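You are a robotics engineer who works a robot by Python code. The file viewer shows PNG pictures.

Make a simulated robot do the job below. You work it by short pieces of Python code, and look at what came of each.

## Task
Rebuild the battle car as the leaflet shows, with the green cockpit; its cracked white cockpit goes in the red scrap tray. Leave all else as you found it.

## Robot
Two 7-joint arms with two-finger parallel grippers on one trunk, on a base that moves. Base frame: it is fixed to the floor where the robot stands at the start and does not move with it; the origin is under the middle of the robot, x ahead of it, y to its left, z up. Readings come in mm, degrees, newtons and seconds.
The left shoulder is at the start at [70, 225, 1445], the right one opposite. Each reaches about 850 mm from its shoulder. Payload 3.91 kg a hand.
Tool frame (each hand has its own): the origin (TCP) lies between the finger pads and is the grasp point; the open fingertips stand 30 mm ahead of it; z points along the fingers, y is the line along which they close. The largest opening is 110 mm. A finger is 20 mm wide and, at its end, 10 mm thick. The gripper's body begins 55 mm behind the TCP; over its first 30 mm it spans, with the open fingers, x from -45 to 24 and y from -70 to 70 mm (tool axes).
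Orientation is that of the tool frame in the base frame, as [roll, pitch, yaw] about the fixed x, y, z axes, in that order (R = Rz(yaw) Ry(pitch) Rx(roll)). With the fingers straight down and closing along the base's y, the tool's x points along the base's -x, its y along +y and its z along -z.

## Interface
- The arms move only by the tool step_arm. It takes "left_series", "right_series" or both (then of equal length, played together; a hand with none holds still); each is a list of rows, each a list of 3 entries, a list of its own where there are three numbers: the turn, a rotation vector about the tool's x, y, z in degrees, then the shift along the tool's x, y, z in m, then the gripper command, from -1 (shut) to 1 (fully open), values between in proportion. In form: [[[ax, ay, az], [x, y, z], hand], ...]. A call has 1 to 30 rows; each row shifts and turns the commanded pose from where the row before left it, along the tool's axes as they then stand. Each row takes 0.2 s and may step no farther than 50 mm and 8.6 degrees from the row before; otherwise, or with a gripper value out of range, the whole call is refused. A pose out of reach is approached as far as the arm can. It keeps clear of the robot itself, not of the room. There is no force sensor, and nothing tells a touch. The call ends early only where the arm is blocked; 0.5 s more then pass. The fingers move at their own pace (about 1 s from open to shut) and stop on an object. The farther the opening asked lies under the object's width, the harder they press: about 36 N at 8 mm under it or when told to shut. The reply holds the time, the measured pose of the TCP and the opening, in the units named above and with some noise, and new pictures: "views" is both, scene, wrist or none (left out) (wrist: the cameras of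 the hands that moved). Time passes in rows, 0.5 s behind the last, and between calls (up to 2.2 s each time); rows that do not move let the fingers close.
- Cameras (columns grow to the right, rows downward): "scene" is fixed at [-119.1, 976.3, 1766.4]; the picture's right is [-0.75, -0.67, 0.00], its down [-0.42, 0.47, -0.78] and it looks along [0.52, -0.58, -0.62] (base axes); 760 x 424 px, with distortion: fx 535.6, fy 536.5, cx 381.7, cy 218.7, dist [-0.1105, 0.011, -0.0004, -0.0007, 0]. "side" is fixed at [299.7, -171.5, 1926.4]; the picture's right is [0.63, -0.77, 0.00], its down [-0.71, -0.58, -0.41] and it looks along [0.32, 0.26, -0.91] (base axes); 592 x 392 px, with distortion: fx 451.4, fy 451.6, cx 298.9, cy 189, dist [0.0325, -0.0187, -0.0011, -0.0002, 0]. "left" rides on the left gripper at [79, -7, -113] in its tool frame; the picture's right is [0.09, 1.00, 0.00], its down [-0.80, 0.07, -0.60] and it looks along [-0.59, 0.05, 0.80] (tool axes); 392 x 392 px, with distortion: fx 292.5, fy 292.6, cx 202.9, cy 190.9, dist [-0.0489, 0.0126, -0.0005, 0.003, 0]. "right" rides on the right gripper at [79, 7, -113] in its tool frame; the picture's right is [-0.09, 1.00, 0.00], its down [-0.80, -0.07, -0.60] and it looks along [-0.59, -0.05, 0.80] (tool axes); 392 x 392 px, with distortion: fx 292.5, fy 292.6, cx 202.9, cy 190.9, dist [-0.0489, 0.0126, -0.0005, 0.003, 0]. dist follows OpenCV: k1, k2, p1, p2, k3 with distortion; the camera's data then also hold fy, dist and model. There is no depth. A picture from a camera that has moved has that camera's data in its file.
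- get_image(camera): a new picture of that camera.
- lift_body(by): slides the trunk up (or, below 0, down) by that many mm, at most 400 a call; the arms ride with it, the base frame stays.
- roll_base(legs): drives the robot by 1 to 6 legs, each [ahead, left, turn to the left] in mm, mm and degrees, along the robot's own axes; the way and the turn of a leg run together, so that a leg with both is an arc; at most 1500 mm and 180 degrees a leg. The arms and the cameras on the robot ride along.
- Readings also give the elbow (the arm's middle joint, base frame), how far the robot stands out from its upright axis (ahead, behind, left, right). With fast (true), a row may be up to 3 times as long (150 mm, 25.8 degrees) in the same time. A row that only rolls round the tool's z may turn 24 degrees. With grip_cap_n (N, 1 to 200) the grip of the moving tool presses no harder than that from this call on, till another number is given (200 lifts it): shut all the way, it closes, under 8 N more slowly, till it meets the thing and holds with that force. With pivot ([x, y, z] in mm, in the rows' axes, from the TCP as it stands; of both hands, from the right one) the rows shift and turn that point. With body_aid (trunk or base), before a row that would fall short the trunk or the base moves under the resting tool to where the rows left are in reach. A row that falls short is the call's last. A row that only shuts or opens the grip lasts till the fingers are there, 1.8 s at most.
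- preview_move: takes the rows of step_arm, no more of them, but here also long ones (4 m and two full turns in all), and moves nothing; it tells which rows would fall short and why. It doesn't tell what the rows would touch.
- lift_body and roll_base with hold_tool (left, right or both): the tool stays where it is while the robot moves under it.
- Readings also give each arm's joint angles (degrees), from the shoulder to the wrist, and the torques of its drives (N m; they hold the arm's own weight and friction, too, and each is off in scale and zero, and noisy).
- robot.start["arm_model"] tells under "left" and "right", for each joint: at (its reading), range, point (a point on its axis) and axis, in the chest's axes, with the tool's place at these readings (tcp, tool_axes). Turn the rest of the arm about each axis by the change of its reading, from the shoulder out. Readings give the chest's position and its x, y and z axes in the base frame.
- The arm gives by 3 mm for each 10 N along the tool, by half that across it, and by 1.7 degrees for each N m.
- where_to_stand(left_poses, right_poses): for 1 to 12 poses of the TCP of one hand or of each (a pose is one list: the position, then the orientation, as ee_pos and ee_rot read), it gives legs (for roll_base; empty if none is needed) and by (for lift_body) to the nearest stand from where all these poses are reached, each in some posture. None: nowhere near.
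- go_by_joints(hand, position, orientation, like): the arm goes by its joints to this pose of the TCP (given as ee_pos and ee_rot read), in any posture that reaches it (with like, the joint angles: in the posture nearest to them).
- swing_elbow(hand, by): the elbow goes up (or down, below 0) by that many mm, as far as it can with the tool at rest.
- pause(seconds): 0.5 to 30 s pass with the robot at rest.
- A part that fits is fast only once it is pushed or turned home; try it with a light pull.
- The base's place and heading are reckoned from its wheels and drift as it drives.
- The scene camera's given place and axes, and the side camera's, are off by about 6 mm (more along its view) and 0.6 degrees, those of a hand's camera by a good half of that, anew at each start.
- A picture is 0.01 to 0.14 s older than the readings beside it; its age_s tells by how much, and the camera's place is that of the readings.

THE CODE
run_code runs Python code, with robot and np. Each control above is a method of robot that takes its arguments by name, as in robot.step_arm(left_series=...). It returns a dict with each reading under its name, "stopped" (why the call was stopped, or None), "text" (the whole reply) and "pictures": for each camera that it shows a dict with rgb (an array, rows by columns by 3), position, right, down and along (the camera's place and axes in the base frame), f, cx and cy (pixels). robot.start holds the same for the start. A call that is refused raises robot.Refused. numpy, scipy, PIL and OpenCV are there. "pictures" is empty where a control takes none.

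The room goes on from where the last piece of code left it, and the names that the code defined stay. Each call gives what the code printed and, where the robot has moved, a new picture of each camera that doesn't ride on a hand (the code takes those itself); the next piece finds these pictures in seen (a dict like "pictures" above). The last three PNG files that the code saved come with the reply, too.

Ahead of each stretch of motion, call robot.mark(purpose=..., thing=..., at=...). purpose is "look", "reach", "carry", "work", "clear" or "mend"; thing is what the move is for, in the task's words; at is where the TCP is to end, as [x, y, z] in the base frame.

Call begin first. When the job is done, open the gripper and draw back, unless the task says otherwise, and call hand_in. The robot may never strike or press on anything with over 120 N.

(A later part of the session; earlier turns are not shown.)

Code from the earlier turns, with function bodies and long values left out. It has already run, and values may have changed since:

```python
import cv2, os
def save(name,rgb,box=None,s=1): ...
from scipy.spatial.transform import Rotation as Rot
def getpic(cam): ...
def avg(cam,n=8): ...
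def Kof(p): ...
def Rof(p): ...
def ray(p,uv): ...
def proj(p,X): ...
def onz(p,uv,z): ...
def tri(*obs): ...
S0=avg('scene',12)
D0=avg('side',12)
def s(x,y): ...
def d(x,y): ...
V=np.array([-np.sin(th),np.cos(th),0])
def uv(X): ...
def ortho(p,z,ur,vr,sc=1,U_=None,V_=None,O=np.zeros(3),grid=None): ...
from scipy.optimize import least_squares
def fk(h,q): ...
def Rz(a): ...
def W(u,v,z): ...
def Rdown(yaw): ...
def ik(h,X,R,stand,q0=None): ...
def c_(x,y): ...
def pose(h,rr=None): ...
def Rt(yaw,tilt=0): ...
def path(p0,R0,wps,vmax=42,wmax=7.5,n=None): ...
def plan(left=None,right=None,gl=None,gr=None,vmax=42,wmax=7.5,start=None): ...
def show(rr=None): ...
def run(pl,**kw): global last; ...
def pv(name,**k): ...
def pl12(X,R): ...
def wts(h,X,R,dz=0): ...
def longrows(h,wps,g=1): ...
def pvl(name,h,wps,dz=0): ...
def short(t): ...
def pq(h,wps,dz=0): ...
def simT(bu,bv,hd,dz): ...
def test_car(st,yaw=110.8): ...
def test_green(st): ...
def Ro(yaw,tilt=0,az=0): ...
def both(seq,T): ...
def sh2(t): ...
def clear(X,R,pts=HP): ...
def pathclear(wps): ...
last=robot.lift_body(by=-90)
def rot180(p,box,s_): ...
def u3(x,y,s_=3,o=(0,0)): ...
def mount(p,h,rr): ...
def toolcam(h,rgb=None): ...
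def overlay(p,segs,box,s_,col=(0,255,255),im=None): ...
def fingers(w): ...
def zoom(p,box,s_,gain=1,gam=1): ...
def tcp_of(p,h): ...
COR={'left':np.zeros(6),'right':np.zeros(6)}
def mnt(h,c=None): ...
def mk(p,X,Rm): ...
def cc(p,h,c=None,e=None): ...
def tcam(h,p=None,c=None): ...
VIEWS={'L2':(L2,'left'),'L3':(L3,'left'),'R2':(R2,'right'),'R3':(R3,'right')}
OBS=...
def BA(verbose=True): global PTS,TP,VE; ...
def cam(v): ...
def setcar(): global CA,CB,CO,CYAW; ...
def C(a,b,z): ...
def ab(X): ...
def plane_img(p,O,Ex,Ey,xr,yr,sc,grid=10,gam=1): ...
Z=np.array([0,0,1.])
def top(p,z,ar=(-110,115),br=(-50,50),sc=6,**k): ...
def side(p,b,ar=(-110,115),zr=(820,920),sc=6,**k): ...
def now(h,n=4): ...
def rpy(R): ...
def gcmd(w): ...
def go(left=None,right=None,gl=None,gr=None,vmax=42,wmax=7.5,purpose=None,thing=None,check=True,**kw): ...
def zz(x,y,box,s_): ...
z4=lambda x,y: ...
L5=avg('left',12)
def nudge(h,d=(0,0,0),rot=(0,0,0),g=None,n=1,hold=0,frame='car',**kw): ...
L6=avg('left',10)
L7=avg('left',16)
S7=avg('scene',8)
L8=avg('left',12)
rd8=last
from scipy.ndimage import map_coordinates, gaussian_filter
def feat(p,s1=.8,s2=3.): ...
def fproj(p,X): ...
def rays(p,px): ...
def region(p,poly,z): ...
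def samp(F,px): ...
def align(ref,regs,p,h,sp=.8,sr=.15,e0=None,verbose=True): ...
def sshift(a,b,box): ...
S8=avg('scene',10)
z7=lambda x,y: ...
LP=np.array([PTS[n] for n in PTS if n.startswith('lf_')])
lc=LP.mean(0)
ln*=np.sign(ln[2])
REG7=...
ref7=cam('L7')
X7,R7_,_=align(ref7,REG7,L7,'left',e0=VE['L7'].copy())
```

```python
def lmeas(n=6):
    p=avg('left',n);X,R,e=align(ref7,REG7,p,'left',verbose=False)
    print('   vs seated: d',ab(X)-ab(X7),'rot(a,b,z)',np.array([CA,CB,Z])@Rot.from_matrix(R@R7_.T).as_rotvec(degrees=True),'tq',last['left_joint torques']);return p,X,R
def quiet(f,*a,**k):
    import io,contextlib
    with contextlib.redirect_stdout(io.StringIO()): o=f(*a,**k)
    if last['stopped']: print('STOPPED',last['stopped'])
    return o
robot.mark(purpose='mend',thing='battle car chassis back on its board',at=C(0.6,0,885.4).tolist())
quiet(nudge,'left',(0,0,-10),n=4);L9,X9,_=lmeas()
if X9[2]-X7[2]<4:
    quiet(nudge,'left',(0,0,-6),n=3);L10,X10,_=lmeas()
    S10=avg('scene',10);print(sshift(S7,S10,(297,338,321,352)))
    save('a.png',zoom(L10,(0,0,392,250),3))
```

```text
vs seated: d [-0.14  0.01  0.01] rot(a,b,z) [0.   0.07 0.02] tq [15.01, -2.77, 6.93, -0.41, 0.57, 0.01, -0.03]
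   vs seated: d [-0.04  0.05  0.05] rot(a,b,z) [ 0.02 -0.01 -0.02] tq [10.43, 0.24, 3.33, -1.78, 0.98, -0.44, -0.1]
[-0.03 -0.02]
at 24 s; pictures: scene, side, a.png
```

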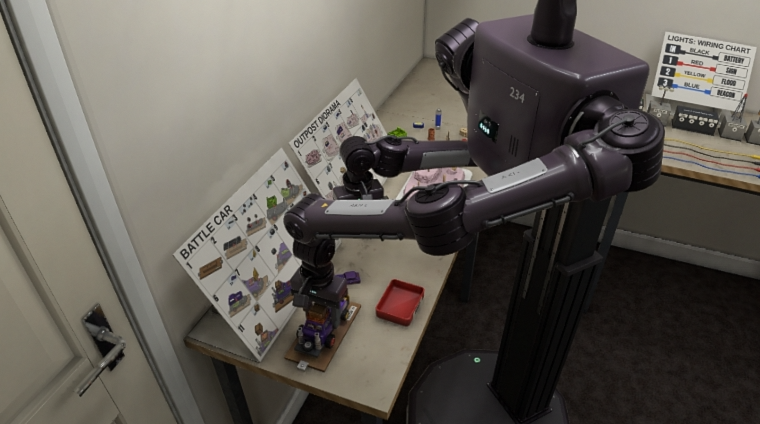

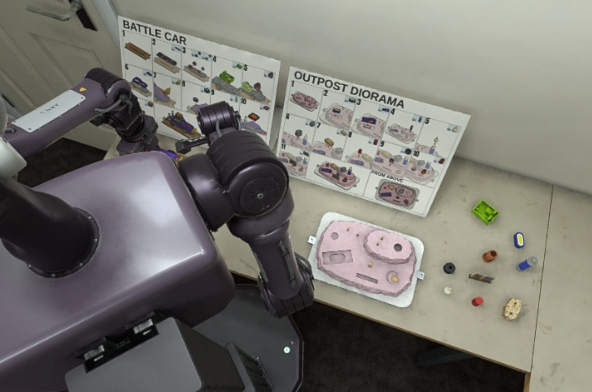

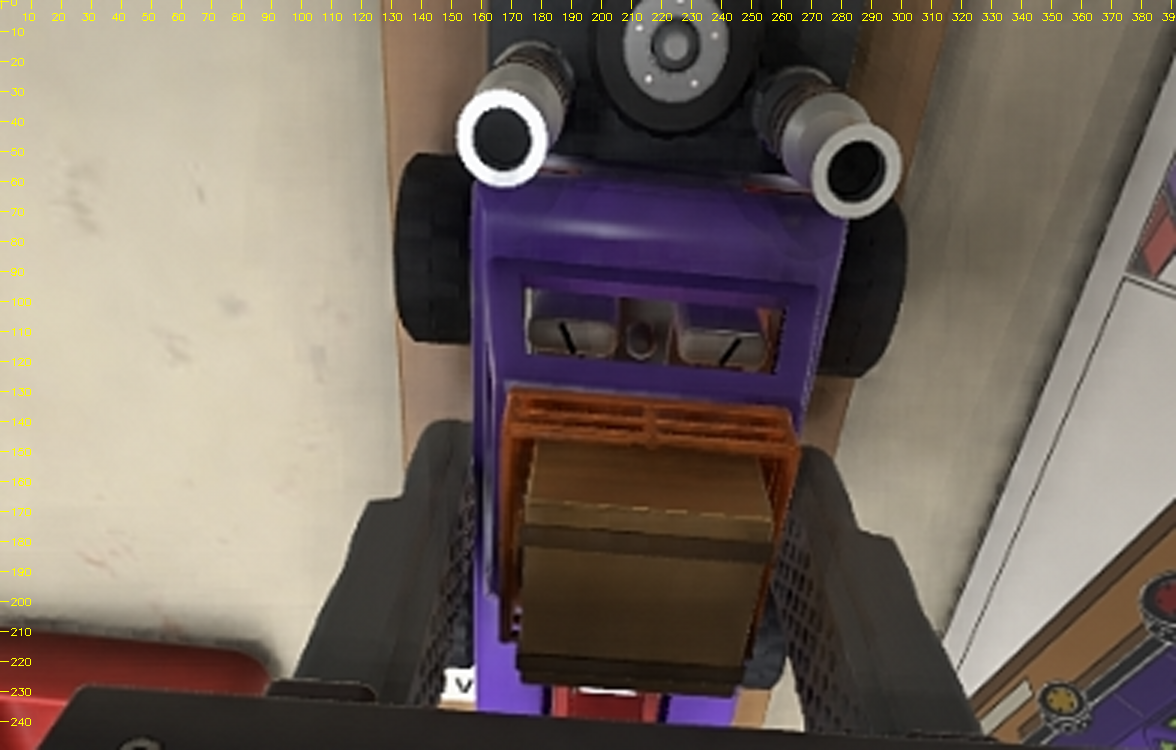

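```python
def jac(h,rr):
    q=rr[h+'_joint angles'];p,R,_=fk(h,q);Rc=np.array(rr['chest axes']).T;J=[]
    for i in range(7):
        q2=list(q);q2[i]+=.01;p2,R2_,_=fk(h,q2)
        J.append(np.r_[Rc@(p2-p)/1000,Rc@Rot.from_matrix(R2_@R.T).as_rotvec()]/np.radians(.01))
    return np.array(J)
def force(h,rr,t0):
    J=jac(h,rr);dt=np.array(rr[h+'_joint torques'])-np.array(t0);w=1/np.array([.5,.5,.4,.3,.12,.12,.08])
    A=np.vstack([J*w[:,None],np.c_[np.zeros((3,3)),np.eye(3)/.5]]);f=np.linalg.lstsq(A,np.r_[dt*w,0,0,0],rcond=None)[0]
    M=np.array([CA,CB,Z]);return np.r_[M@f[:3],M@f[3:]]
TQ0=(np.array([15.49,-3.08,6.46,-0.47,0.1,0.0,0.01])+np.array([15.91,-2.86,6.67,-0.34,-0.07,0.08,0.0]))/2
print('pressed',force('left',last,TQ0),'lifted',force('left',rd8,TQ0))
robot.mark(purpose='work',thing='battle car chassis, light pull',at=C(0.6,0,885.4).tolist())
quiet(nudge,'left',(0,0,9),n=3);L11,X11,_=lmeas();print(force('left',last,TQ0))
```

```text
pressed [  3.43   3.42 -18.34  -0.18  -0.33  -0.1 ] lifted [ 0.7  -2.05  3.73 -0.45 -0.14 -0.01]
   vs seated: d [0.23 0.09 0.68] rot(a,b,z) [ 0.14 -0.23 -0.12] tq [18.14, -1.66, 7.56, -0.56, 0.26, -0.47, 0.04]
[ 1.63 -0.77  4.51 -0.56  0.06  0.03]
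at 24 s; pictures: scene, side
```

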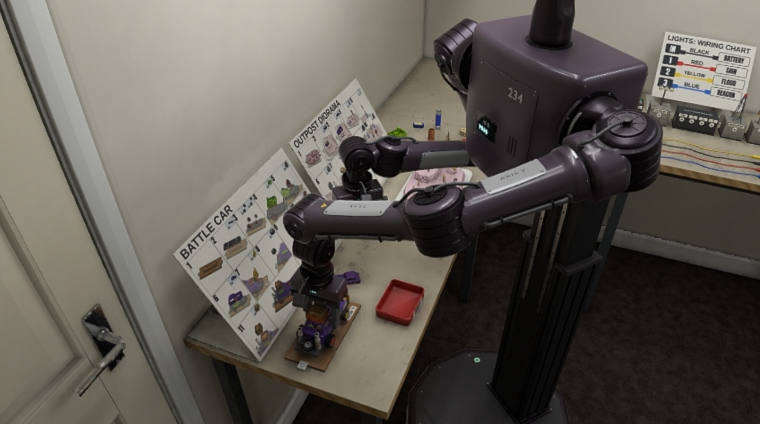

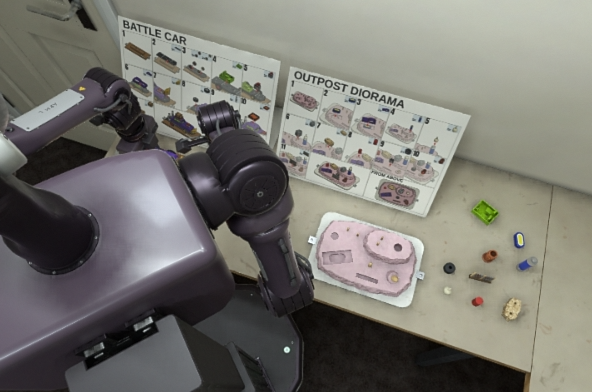

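```python
le=np.cross(ln,Z);le/=np.linalg.norm(le);le*=-np.sign(le@V);lu=np.cross(ln,le);lu*=np.sign(lu[2]);LO=PTS['lf_BL']
save('a.png',plane_img(cam('L2'),LO,le,lu,(0,250),(175,275),6,grid=0))
print(le,lu)
def homog_leaf(p,corners,sc=4):
    H=cv2.getPerspectiveTransform(np.float32(corners),np.float32([[0,297*sc],[420*sc,297*sc],[420*sc,0],[0,0]]))
    return cv2.warpPerspective(p['rgb'],H,(420*sc,297*sc),flags=cv2.INTER_CUBIC)
Sx=avg('scene',16)
save('b.png',homog_leaf(D0,[d(107,477),d(662,640),d(722,226),d(73,43)])[100:500])
save('c.png',homog_leaf(S0,[s(379,888),s(705,405),s(467,32),s(33,457)])[100:500])
```

```text
[ 0.32 -0.95 -0.  ] [0.46 0.16 0.88]
at 24 s; pictures: a.png, b.png, c.png
```

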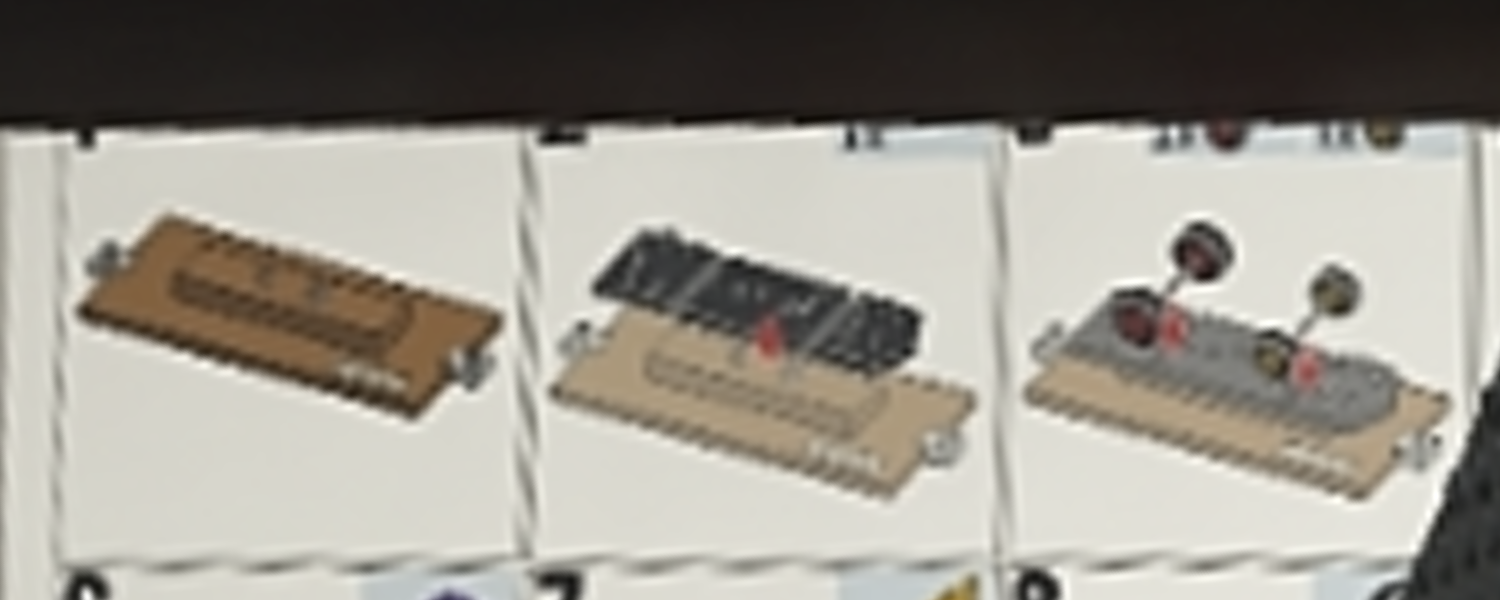

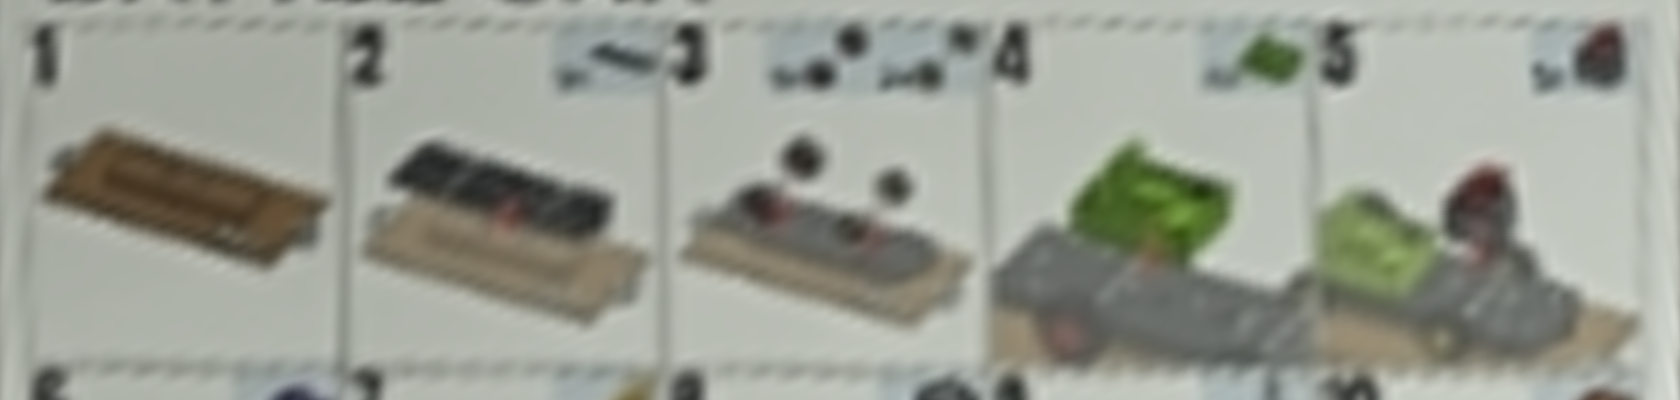

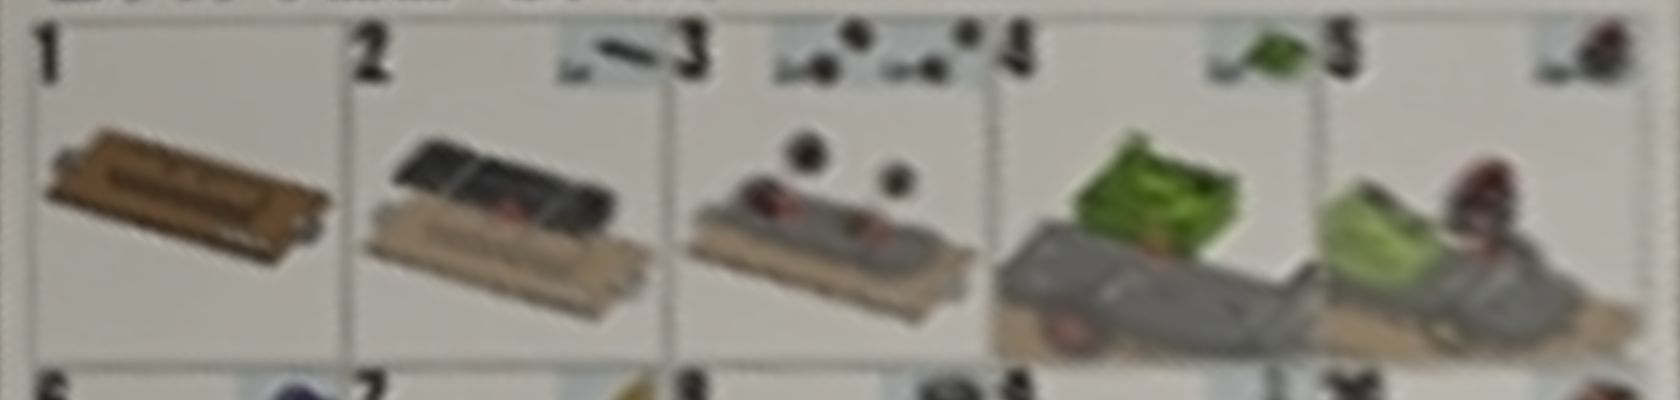

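```python
for n,o in {'scFF':[('L4',z4(734,958)),('L3',u3(393,322)),('L2',u3(430,89))],'scRF':[('L4',z4(738,882)),('L3',u3(444,322)),('L2',u3(474,90))],
 'scFN':[('L4',z4(650,955)),('L3',u3(387,292)),('L2',u3(428,56))],'scRN':[('L4',z4(657,880)),('L3',u3(443,297)),('L2',u3(475,58))]}.items():
    X,e=tri(*[(cam(v),q) for v,q in o]);print(n,ab(X),np.round(e,1))
def tip_pose(a,b,z,tau,yaw=None):
    R=Ro(CYAW if yaw is None else yaw,tau,CYAW)
    # lower edge of the closed fingertips
    e=min(([x,0,30.] for x in (-9.5,9.5)),key=lambda q:(R@np.array(q))[2])
    return C(a,b,z)-R@np.array(e),R
for tau in (45,55,62):
    w=[tip_pose(-110,0,915,tau),tip_pose(-44,0,892,tau),tip_pose(-44,0,872,tau)]
    print(tau,ab(w[1][0]),sh2(robot.preview_move(**longrows('right',w,-1))['text']))
```

```text
scFF [-51.35   6.8  885.64] [0.3 0.4 0.6]
scRF [-37.43   6.11 884.77] [0.3 0.8 0.6]
scFN [-51.27  -6.16 885.83] [0.3 0.9 1. ]
scRN [-36.93  -6.21 885.49] [0.8 1.  0.4]
45 [-58.5    0.   919.93] right [1, 2, 3] the arm would meet the robot's body 47.0mm 26.0d
55 [-63.13  -0.   916.99] right [1, 2, 3] the arm would meet the robot's body 57.0mm 36.0d
62 [-66.03  -0.   914.47] right [1, 2, 3] the arm would meet the robot's body 57.0mm 41.0d
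at 24 s; pictures: scene, side
```

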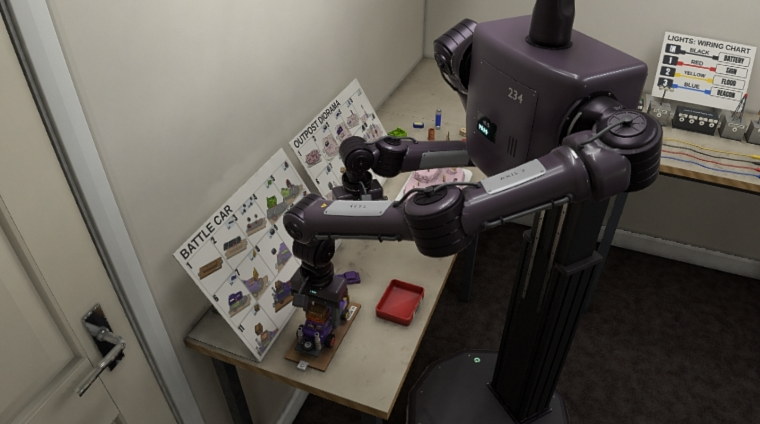

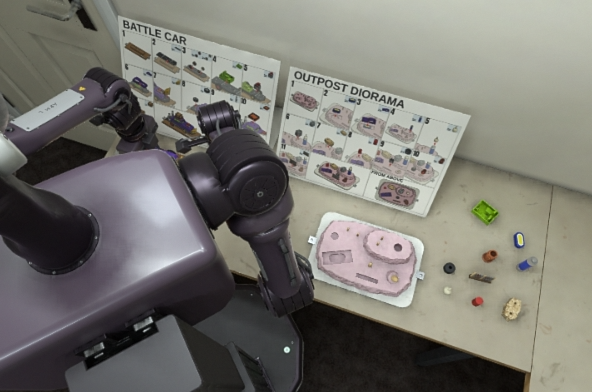

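```python
def tip_pose(a,b,z,tau,az,flip=0):
    R=Ro(az+flip,tau,az)
    e=min(([x,0,30.] for x in (-9.5,9.5)),key=lambda q:(R@np.array(q))[2])
    return C(a,b,z)-R@np.array(e),R
for az in (92,82,70):
  for tau in (40,50):
    P1=tip_pose(-44,0,892,tau,az);dirv=np.array([np.cos(np.radians(az)),np.sin(np.radians(az)),0])
    w=[(P1[0]-70*dirv+15*Z,Ro(az,tau*.6,az)),(P1[0]-40*dirv+10*Z,P1[1]),P1,tip_pose(-44,0,872,tau,az)]
    print(az,tau,ab(P1[0]),sh2(robot.preview_move(**longrows('right',w,-1))['text']))
```

```text
92 40 [-55.51  -3.42 921.09] right [1, 2, 3, 4] the arm would meet the robot's body 31.0mm 16.0d
92 50 [-60.18  -4.8  918.56] right [1, 2, 3, 4] the arm would meet the robot's body 43.0mm 24.0d
82 40 [-54.74  -5.36 921.09] right [2] the arm would meet the robot's body 27.0mm 15.0d
82 50 [-59.1   -7.54 918.56] right [1, 2, 3, 4] the arm would meet the robot's body 51.0mm 29.0d
70 40 [-53.39  -7.48 921.09] every row is in reach
70 50 [-57.2  -10.51 918.56] every row is in reach
at 24 s; pictures: scene, side
```

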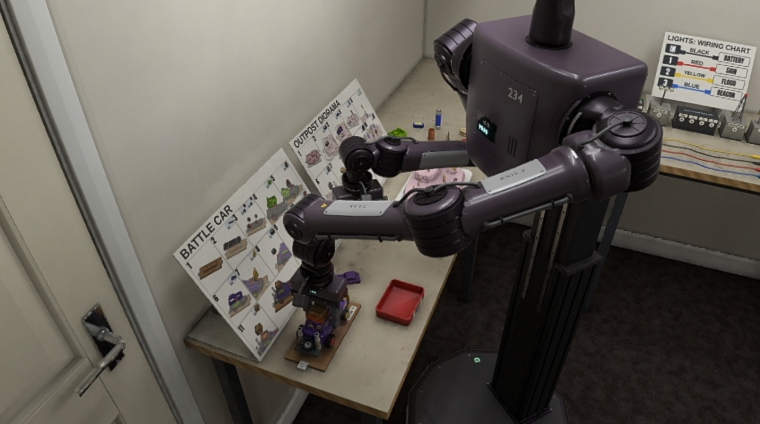

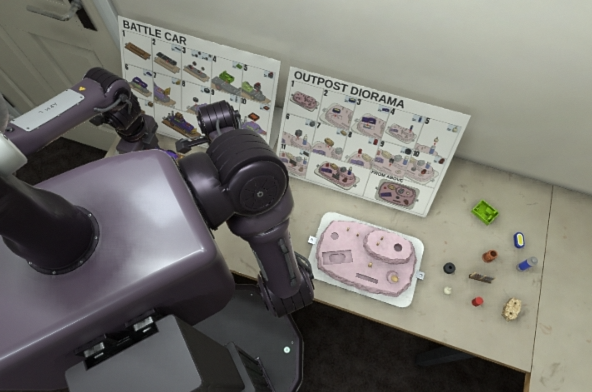

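```python
XL,RL=now('left',1)
for az,tau in ((70,50),(70,60),(75,50),(75,58),(62,60),(70,68)):
    dirv=np.array([np.cos(np.radians(az)),np.sin(np.radians(az)),0]);P1=tip_pose(-42,0,886,tau,az)
    w=[(P1[0]-70*dirv+25*Z,Ro(az,tau*.6,az)),(P1[0]-30*dirv+12*Z,P1[1]),P1,(P1[0]-12*Z,P1[1]),P1,P1,(P1[0]+8*CA,P1[1]),(P1[0]+16*CA,P1[1]),(P1[0]+26*CA,P1[1])]
    wl=[(XL,RL)]*5+[(XL+14*Z,RL)]+[(XL,RL)]*3
    print(az,tau,sh2(robot.preview_move(**longrows('right',w,-1),**longrows('left',wl,-1))['text']))
```

```text
70 50 every row is in reach
70 60 right [1, 2, 3, 4, 5, 6, 7, 8, 9] the arm would meet the robot's body 77.0mm 47.0d
75 50 right [1, 2, 3, 4, 5, 6, 7, 8, 9] the arm would meet the robot's body 60.0mm 35.0d
75 58 right [1, 2, 3, 4, 5, 6, 7, 8, 9] the arm would meet the robot's body 67.0mm 41.0d
62 60 every row is in reach
70 68 right [1, 2, 3, 4, 5, 6, 7, 8, 9] the arm would meet the robot's body 83.0mm 52.0d
at 24 s; pictures: scene, side
```

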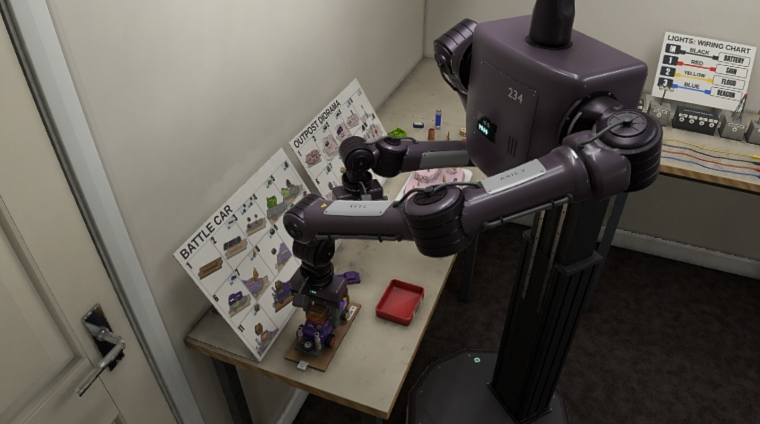

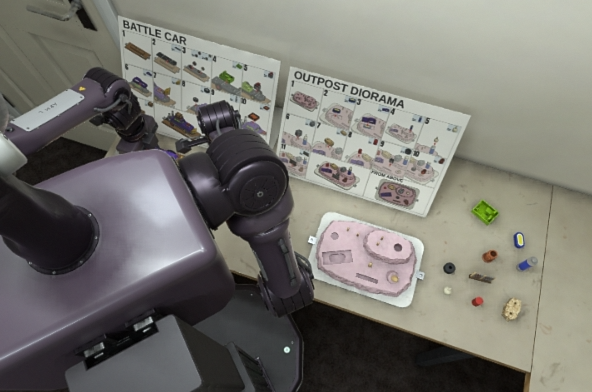

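```python
def s9(x,y): return zz(x,y,(275,255),9)
def d9(x,y): return zz(x,y,(105,125),9)
def pnp(p,Xs,px,w=1):
    def f(e):
        q=mk(p,p['position']+e[:3],Rof(p)@Rot.from_rotvec(e[3:],degrees=True).as_matrix().T)
        return np.r_[(proj(q,Xs)-px).ravel()/.4,e[:3]/25,e[3:5]/.8,e[5]/2.5]
    e=least_squares(f,np.zeros(6)).x;q=mk(p,p['position']+e[:3],Rof(p)@Rot.from_rotvec(e[3:],degrees=True).as_matrix().T)
    print('pnp',e,np.round(proj(q,Xs)-px,1).tolist());return q
l2c=onz(cam('R3'),u3(638,581),823.5);l1c=onz(cam('R3'),u3(699,545),823.5);print(uv(l2c),uv(l1c))
rk=onz(cam('R3'),u3(473,616),843)
Sc=pnp(S0,[PTS[n] for n in ('exhN','exhF','spare','tabR','boardFN','lf_BL')]+[l1c,l2c],[s9(377,713),s9(226,664),s9(299,803),s9(247,993),s9(776,450),s(379,888),s(705,405),s(728,385)])
Dc=pnp(D0,[PTS[n] for n in ('exhF','spare','tabF','boardFN','boardFF','lf_BL')]+[l1c,l2c],[d9(200,118),d9(185,222),d9(763,446),d9(682,583),d9(810,312),d(107,477),d(662,640),d(697,662)])
def box(X,R,xr,yr,zr):
    c=lambda i,j,k:X+R@np.array([xr[i],yr[j],zr[k]])
    return [[c(0,0,k),c(1,0,k),c(1,1,k),c(0,1,k),c(0,0,k)] for k in (0,1)]+[[c(i,j,0),c(i,j,1)] for i in (0,1) for j in (0,1)]
Sx=avg('scene',8);Sx=mk(Sx,Sc['position'],Rof(Sc))
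im=zoom(Sx,(270,230,380,340),9,1,.6)
save('a.png',overlay(Sx,box(XL,RL,(-45,24),(-70,70),(-55,-85)),(270,230,380,340),9,im=im))
for n,a,b in [('L2 TR',(357.5,78),c_(803,262)),('L2 BR',(400,158),c_(624,668)),('L2 TL',(289,142),c_(80,68)),('L1 TL',s(33,457),d(73,43)),('bluetop',(438,110),c_(1055,843)),('green',(397.5,133),(485,211.5))]:
    X,e=tri((Sc,a),(Dc,b));print(n,uv(X),np.round(e,1),(X-lc)@ln)
```

```text
[716.29 -51.88 823.5 ] [724.59 -28.37 823.5 ]
pnp [35.27  5.41 -3.33  0.04  0.27 -1.66] [[0.2, -0.1], [-0.1, -0.2], [0.0, 0.4], [-0.7, 0.6], [-0.1, -0.6], [0.5, -0.2], [-0.2, 0.0], [0.3, 0.3]]
pnp [  0.86  -4.15 -12.42  -0.16   0.26  -2.06] [[0.0, 0.2], [0.1, 0.6], [0.4, -0.1], [-0.6, -0.6], [-0.1, -0.5], [-0.2, -0.0], [0.8, 0.6], [-0.6, -0.1]]
L2 TR [ 844.5  -472.88 1079.92] [1. 1.] 2.6842158381730936
L2 BR [ 699.33 -467.37  825.27] [0.5 0.5] 7.366895316756223
L2 TL [ 862.39  -58.99 1080.97] [1.7 1.7] 0.22401411928236975
L1 TL [ 887.89  381.16 1080.54] [0.2 0.2] -8.821803427856404
bluetop [ 637.13 -711.55  889.34] [3. 3.] 85.20457390180935
green [ 753.52 -608.66  831.24] [0.8 0.8] -41.56055549986845
at 24 s; pictures: a.png
```

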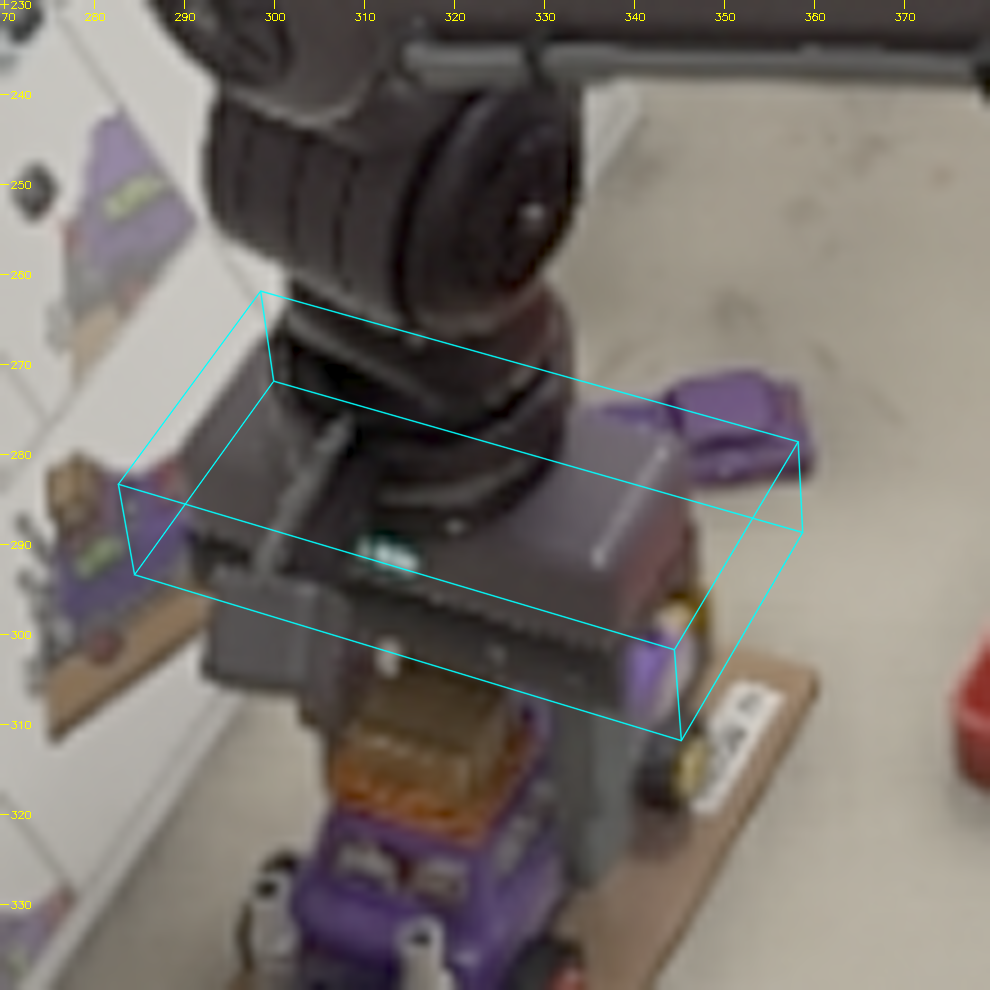

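```python
AZ,TAU=62,60
dirv=np.array([np.cos(np.radians(AZ)),np.sin(np.radians(AZ)),0]);P1=tip_pose(-42,0,885.4,TAU,AZ)
PRE=(P1[0]-50*dirv+22*Z,P1[1])
XR,RR=now('right',1)
pl=plan(right=[((XR+PRE[0])/2+np.array([0,0,5]),Ro(100,25,AZ)),PRE],gr=-1,start={'right':(XR,RR)})
n=len(pl['right_series']);up=(RL.T@Z*.001)
pl['left_series']=[[[0,0,0],(up*(4 if i<5 else 0)).tolist(),-1.] for i in range(n)]
t=robot.preview_move(**pl)['text'];print(n,t)
if 'every row' in t:
    robot.mark(purpose='reach',thing='battle car engine, to hold the chassis down',at=PRE[0].tolist())
    run(pl);L12,X12,R12=lmeas()
    R4=avg('right',12);print(ab(now('right',1)[0]),ab(PRE[0]))
    save('a.png',zoom(R4,(0,0,392,250),3.5));save('b.png',zoom(avg('scene',8),(275,250,385,380),8,1,.7))
```

```text
17 every row is in reach
t 28.3 stopped None chest [238.8, 76.6, 1355.6]
  left [642.37 263.89 907.9 ] [-179.6, 0.0, 108.7] w 53.2 q [74.8, -11.1, -106.9, 51.3, -70.2, -3.2, 16.5] tq [16.82, -2.57, 7.6, -0.46, -0.04, 0.11, -0.02]
  right [587.23 176.15 929.8 ] [179.9, -60.0, 62.1] w 0.0 q [-42.0, -3.3, -26.8, 116.8, 29.8, -11.2, 166.3] tq [-0.59, -2.45, -2.04, 8.71, -0.34, 1.18, -0.09]
   vs seated: d [-0.27 -0.32 22.53] rot(a,b,z) [-0.18  0.06 -0.03] tq [16.82, -2.57, 7.6, -0.46, -0.04, 0.11, -0.02]
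[-90.92 -53.6  930.25] [-91.   -51.7  930.63]
at 28 s; pictures: scene, side, a.png, b.png
```

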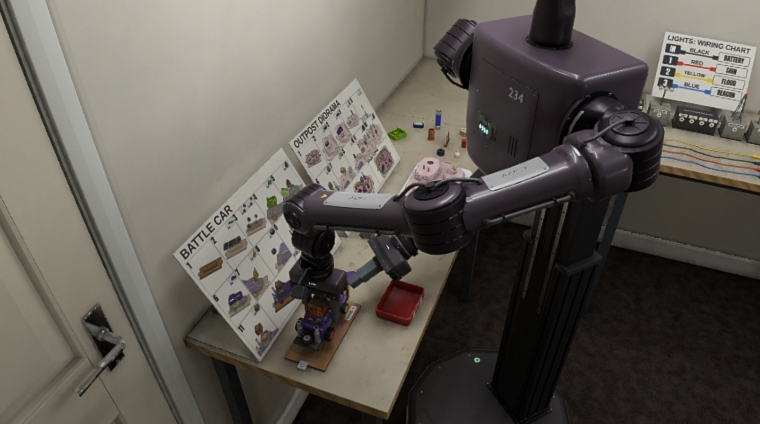

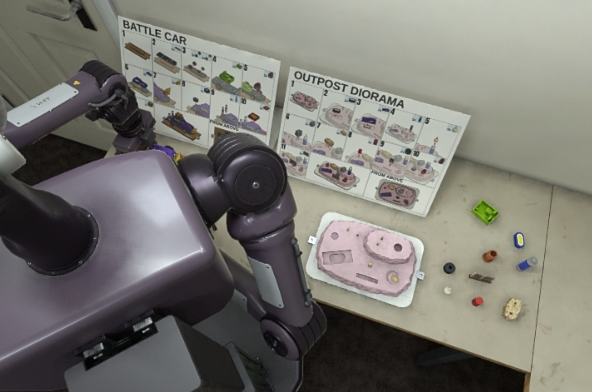

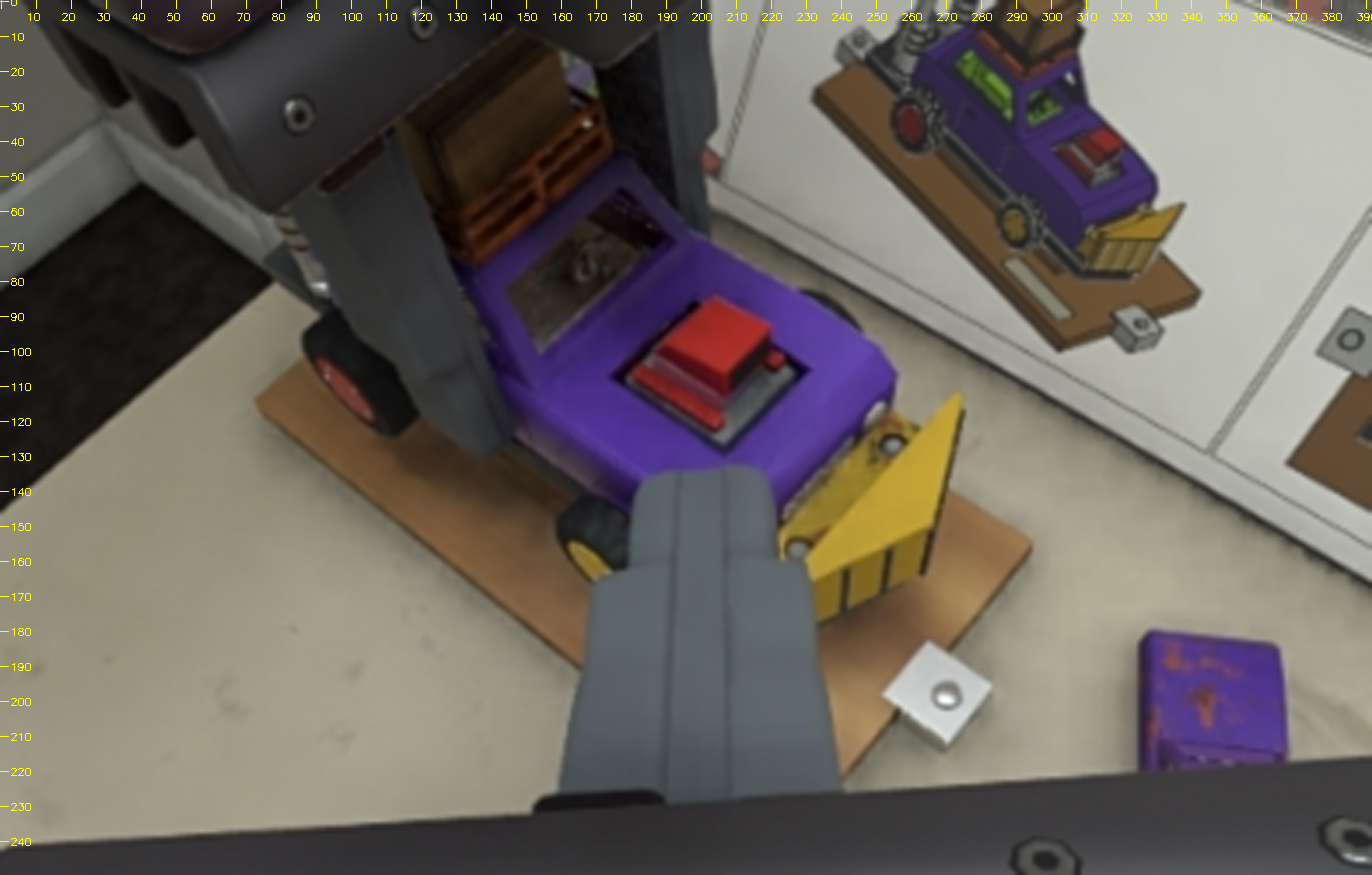

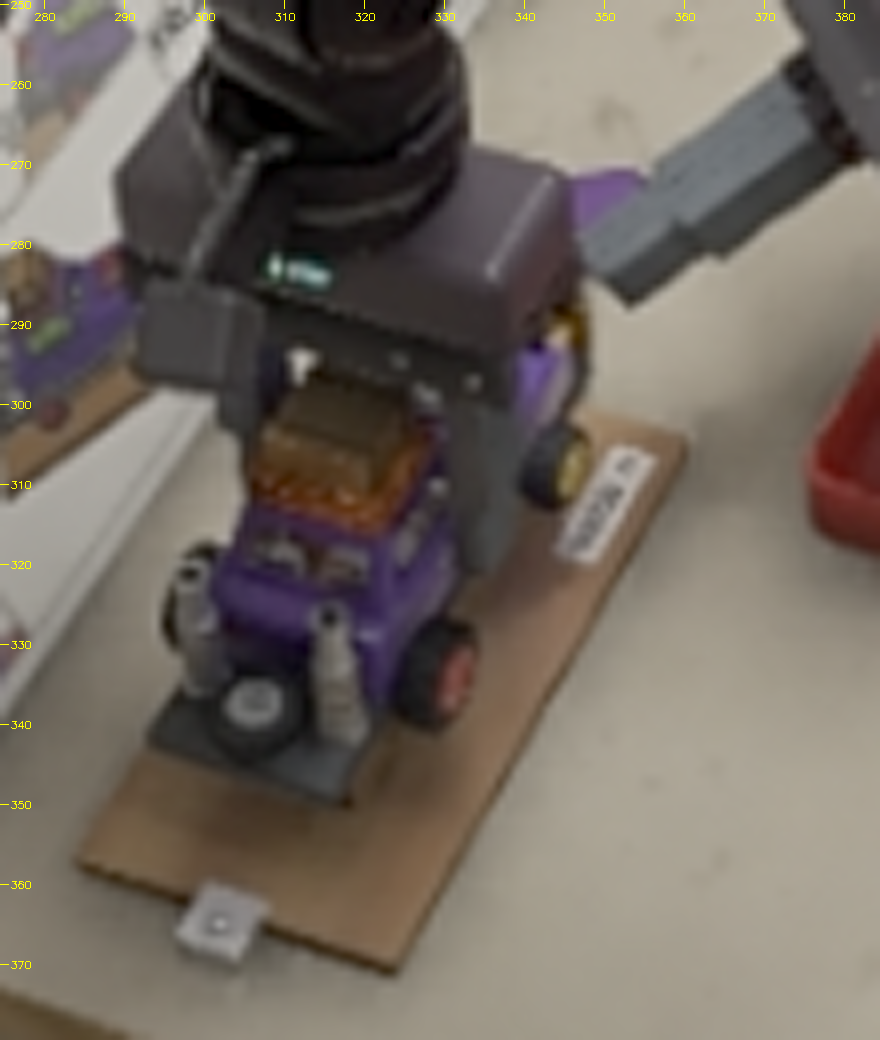

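```python
robot.mark(purpose='mend',thing='battle car chassis back on its board',at=C(0.6,0,885.4).tolist())
quiet(nudge,'left',(.3,.3,-23),n=7);L13,X13,_=lmeas();print(force('left',last,TQ0))
dz=X13[2]-X7[2]
if dz<2.5:
    quiet(nudge,'left',(0,0,-9),n=3);L14,X14,_=lmeas();print(force('left',last,TQ0))
    robot.mark(purpose='work',thing='battle car chassis, light pull',at=C(0.6,0,885.4).tolist())
    quiet(nudge,'left',(0,0,12),n=3);L15,X15,_=lmeas();print(force('left',last,TQ0))
```

```text
vs seated: d [-0.47 -0.07 -0.22] rot(a,b,z) [-0.14  0.16  0.04] tq [15.63, -2.52, 6.67, -0.79, 0.51, -0.26, 0.05]
[ 0.66  1.69 -2.   -0.12  0.05  0.05]
   vs seated: d [-0.35  0.   -0.1 ] rot(a,b,z) [-0.08  0.08  0.03] tq [7.77, -1.47, 2.54, -1.02, 1.16, -0.16, -0.01]
[  0.55   4.71 -23.79   0.1   -0.05  -0.02]
   vs seated: d [-0.19  0.19  1.45] rot(a,b,z) [0.13 0.03 0.06] tq [18.57, -2.67, 8.17, -0.37, 0.72, -0.25, 0.01]
[ 0.76  1.05  5.04 -0.48 -0.05  0.  ]
at 32 s; pictures: scene, side
```

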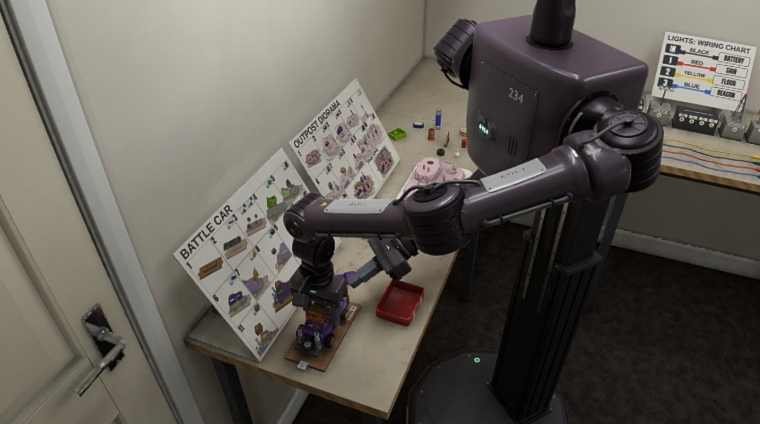

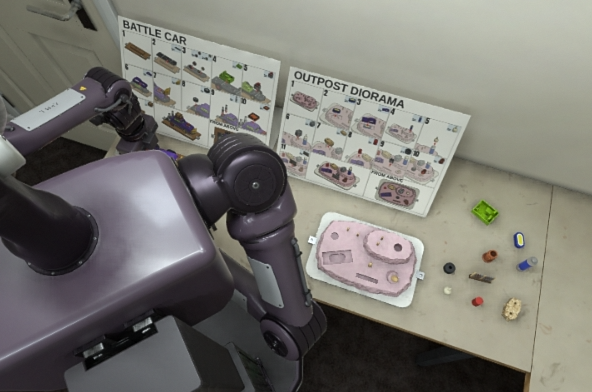

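```python
VIEWS['R4']=(R4,'right')
z35=lambda x,y:zz(x,y,(0,0),3.5)
OBS['tabF']['R4']=z35(946,695);OBS['boardFF']['R4']=z35(1032,544);OBS['lf_div']['R4']=z35(1213,453);OBS['lf_tab']['R4']=z35(1350,340);OBS['lf_tab2']['R4']=z35(1141,324)
OBS['boardRN']={'R4':z35(257,403),'L3':u3(976,72)};OBS['wreck1']['R4']=z35(1278,645)
del OBS['lf_tab2']
BA(False);setcar();print(COR,VE['R4'],CYAW,uv(CO))
ref7=cam('L7');X7,R7_,_=align(ref7,REG7,L7,'left',e0=VE['L7'].copy())
SC=[C(-51.3,-6.3,885.4),C(-37.2,-6.3,885.4),C(-37.2,6.3,885.4),C(-51.3,6.3,885.4),C(-51.3,-6.3,885.4)]
save('a.png',overlay(cam('R4'),[np.array(SC)+22.5*Z],(120,40,300,170),7))
print(ab(PTS['boardRN']),proj(cam('R4'),PTS['tabF']),OBS['tabF']['R4'])
```

```text
{'left': array([ 2.41, -2.34, -0.17,  0.24,  0.56,  0.15]), 'right': array([-3.95,  0.02,  2.78, -0.18,  0.25,  0.17])} [ 0.   -0.03 -0.04  0.    0.01  0.  ] 108.491979270348 [643.62 263.14   0.  ]
align: e [-0.88 -0.12  0.02 -0.01  0.   -0.01] ncc 1.000 n 6018 sd [0.08 0.11 0.11 0.06 0.06 0.04] TCP [  0.46   0.14 885.39] [-179.51    0.03  108.85]
[ 98.83 -46.76 825.48] [[270.09 198.44]] (269.92857142857144, 198.21428571428572)
at 32 s; pictures: a.png
```

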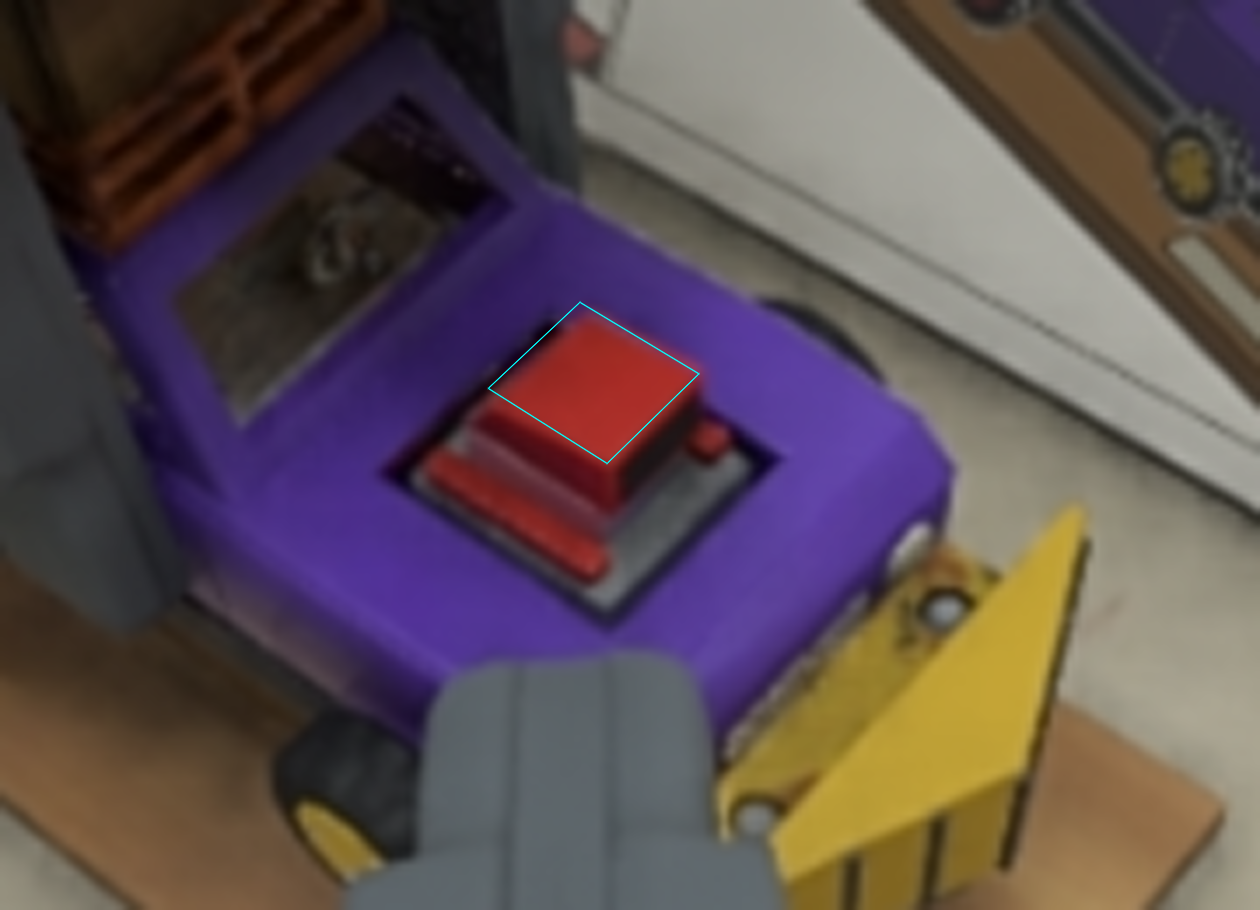

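```python
P1=tip_pose(-43.5,0,885.4,TAU,AZ)
XR,RR=now('right',1);XL,RL=now('left',1)
pl=plan(right=[(P1[0]-12*dirv+12*Z,P1[1]),(P1[0]+3*Z,P1[1])],gr=-1,vmax=20,start={'right':(XR,RR)})
n=len(pl['right_series']);up=(RL.T@Z*.001)
pl['left_series']=[[[0,0,0],(up*(-2.5 if i==0 else 0)).tolist(),-1.] for i in range(n)]
robot.mark(purpose='reach',thing='battle car engine, to hold the chassis down',at=(P1[0]+3*Z).tolist())
run(pl);lmeas();TQR0=np.array(last['right_joint torques']);print(force('left',last,TQ0))
R5=avg('right',10)
REG4=[([(20,170),(60,130),(75,135),(140,185),(150,215),(20,225)],821.5),([(255,20),(390,60),(390,150),(300,108),(250,70)],(ln,lc)),([(258,186),(280,190),(276,208),(262,206)],829)]
XR5,RR5,e5=align(cam('R4'),REG4[:2],R5,'right')
print('tip edge',ab(XR5+RR5@np.array([-9.5,0,30])))
save('a.png',overlay(cc(R5,'right',None,e5),[SC],(100,20,300,220),5))
save('b.png',zoom(avg('scene',8),(275,250,385,380),8,1,.7))
```

```text
t 33.2 stopped None chest [239.5, 76.9, 1354.7]
  left [646.06 264.3  886.  ] [-179.6, 0.0, 108.8] w 53.2 q [72.2, -12.9, -108.6, 46.6, -68.1, -3.1, 14.2] tq [16.72, -2.41, 7.17, -0.62, 0.47, -0.12, -0.04]
  right [626.98 206.19 911.6 ] [180.0, -60.0, 62.1] w 0.0 q [-33.1, -6.6, -21.5, 109.3, 25.6, -14.0, 167.5] tq [1.04, -2.5, -1.88, 8.43, -0.5, 1.26, -0.02]
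   vs seated: d [ 0.12 -0.01  0.63] rot(a,b,z) [ 0.03 -0.06 -0.09] tq [16.72, -2.41, 7.17, -0.62, 0.47, -0.12, -0.04]
[ 1.04  1.    0.92 -0.23 -0.15 -0.04]
align: e [-0.49  0.25  1.02  0.01 -0.05 -0.07] ncc 0.868 n 8469 sd [0.17 0.11 0.18 0.05 0.1  0.04] TCP [-57.54 -16.12 911.54] [179.79 -60.07  62.21]
tip edge [-42.92  -0.68 888.34]
at 33 s; pictures: scene, side, a.png, b.png
```

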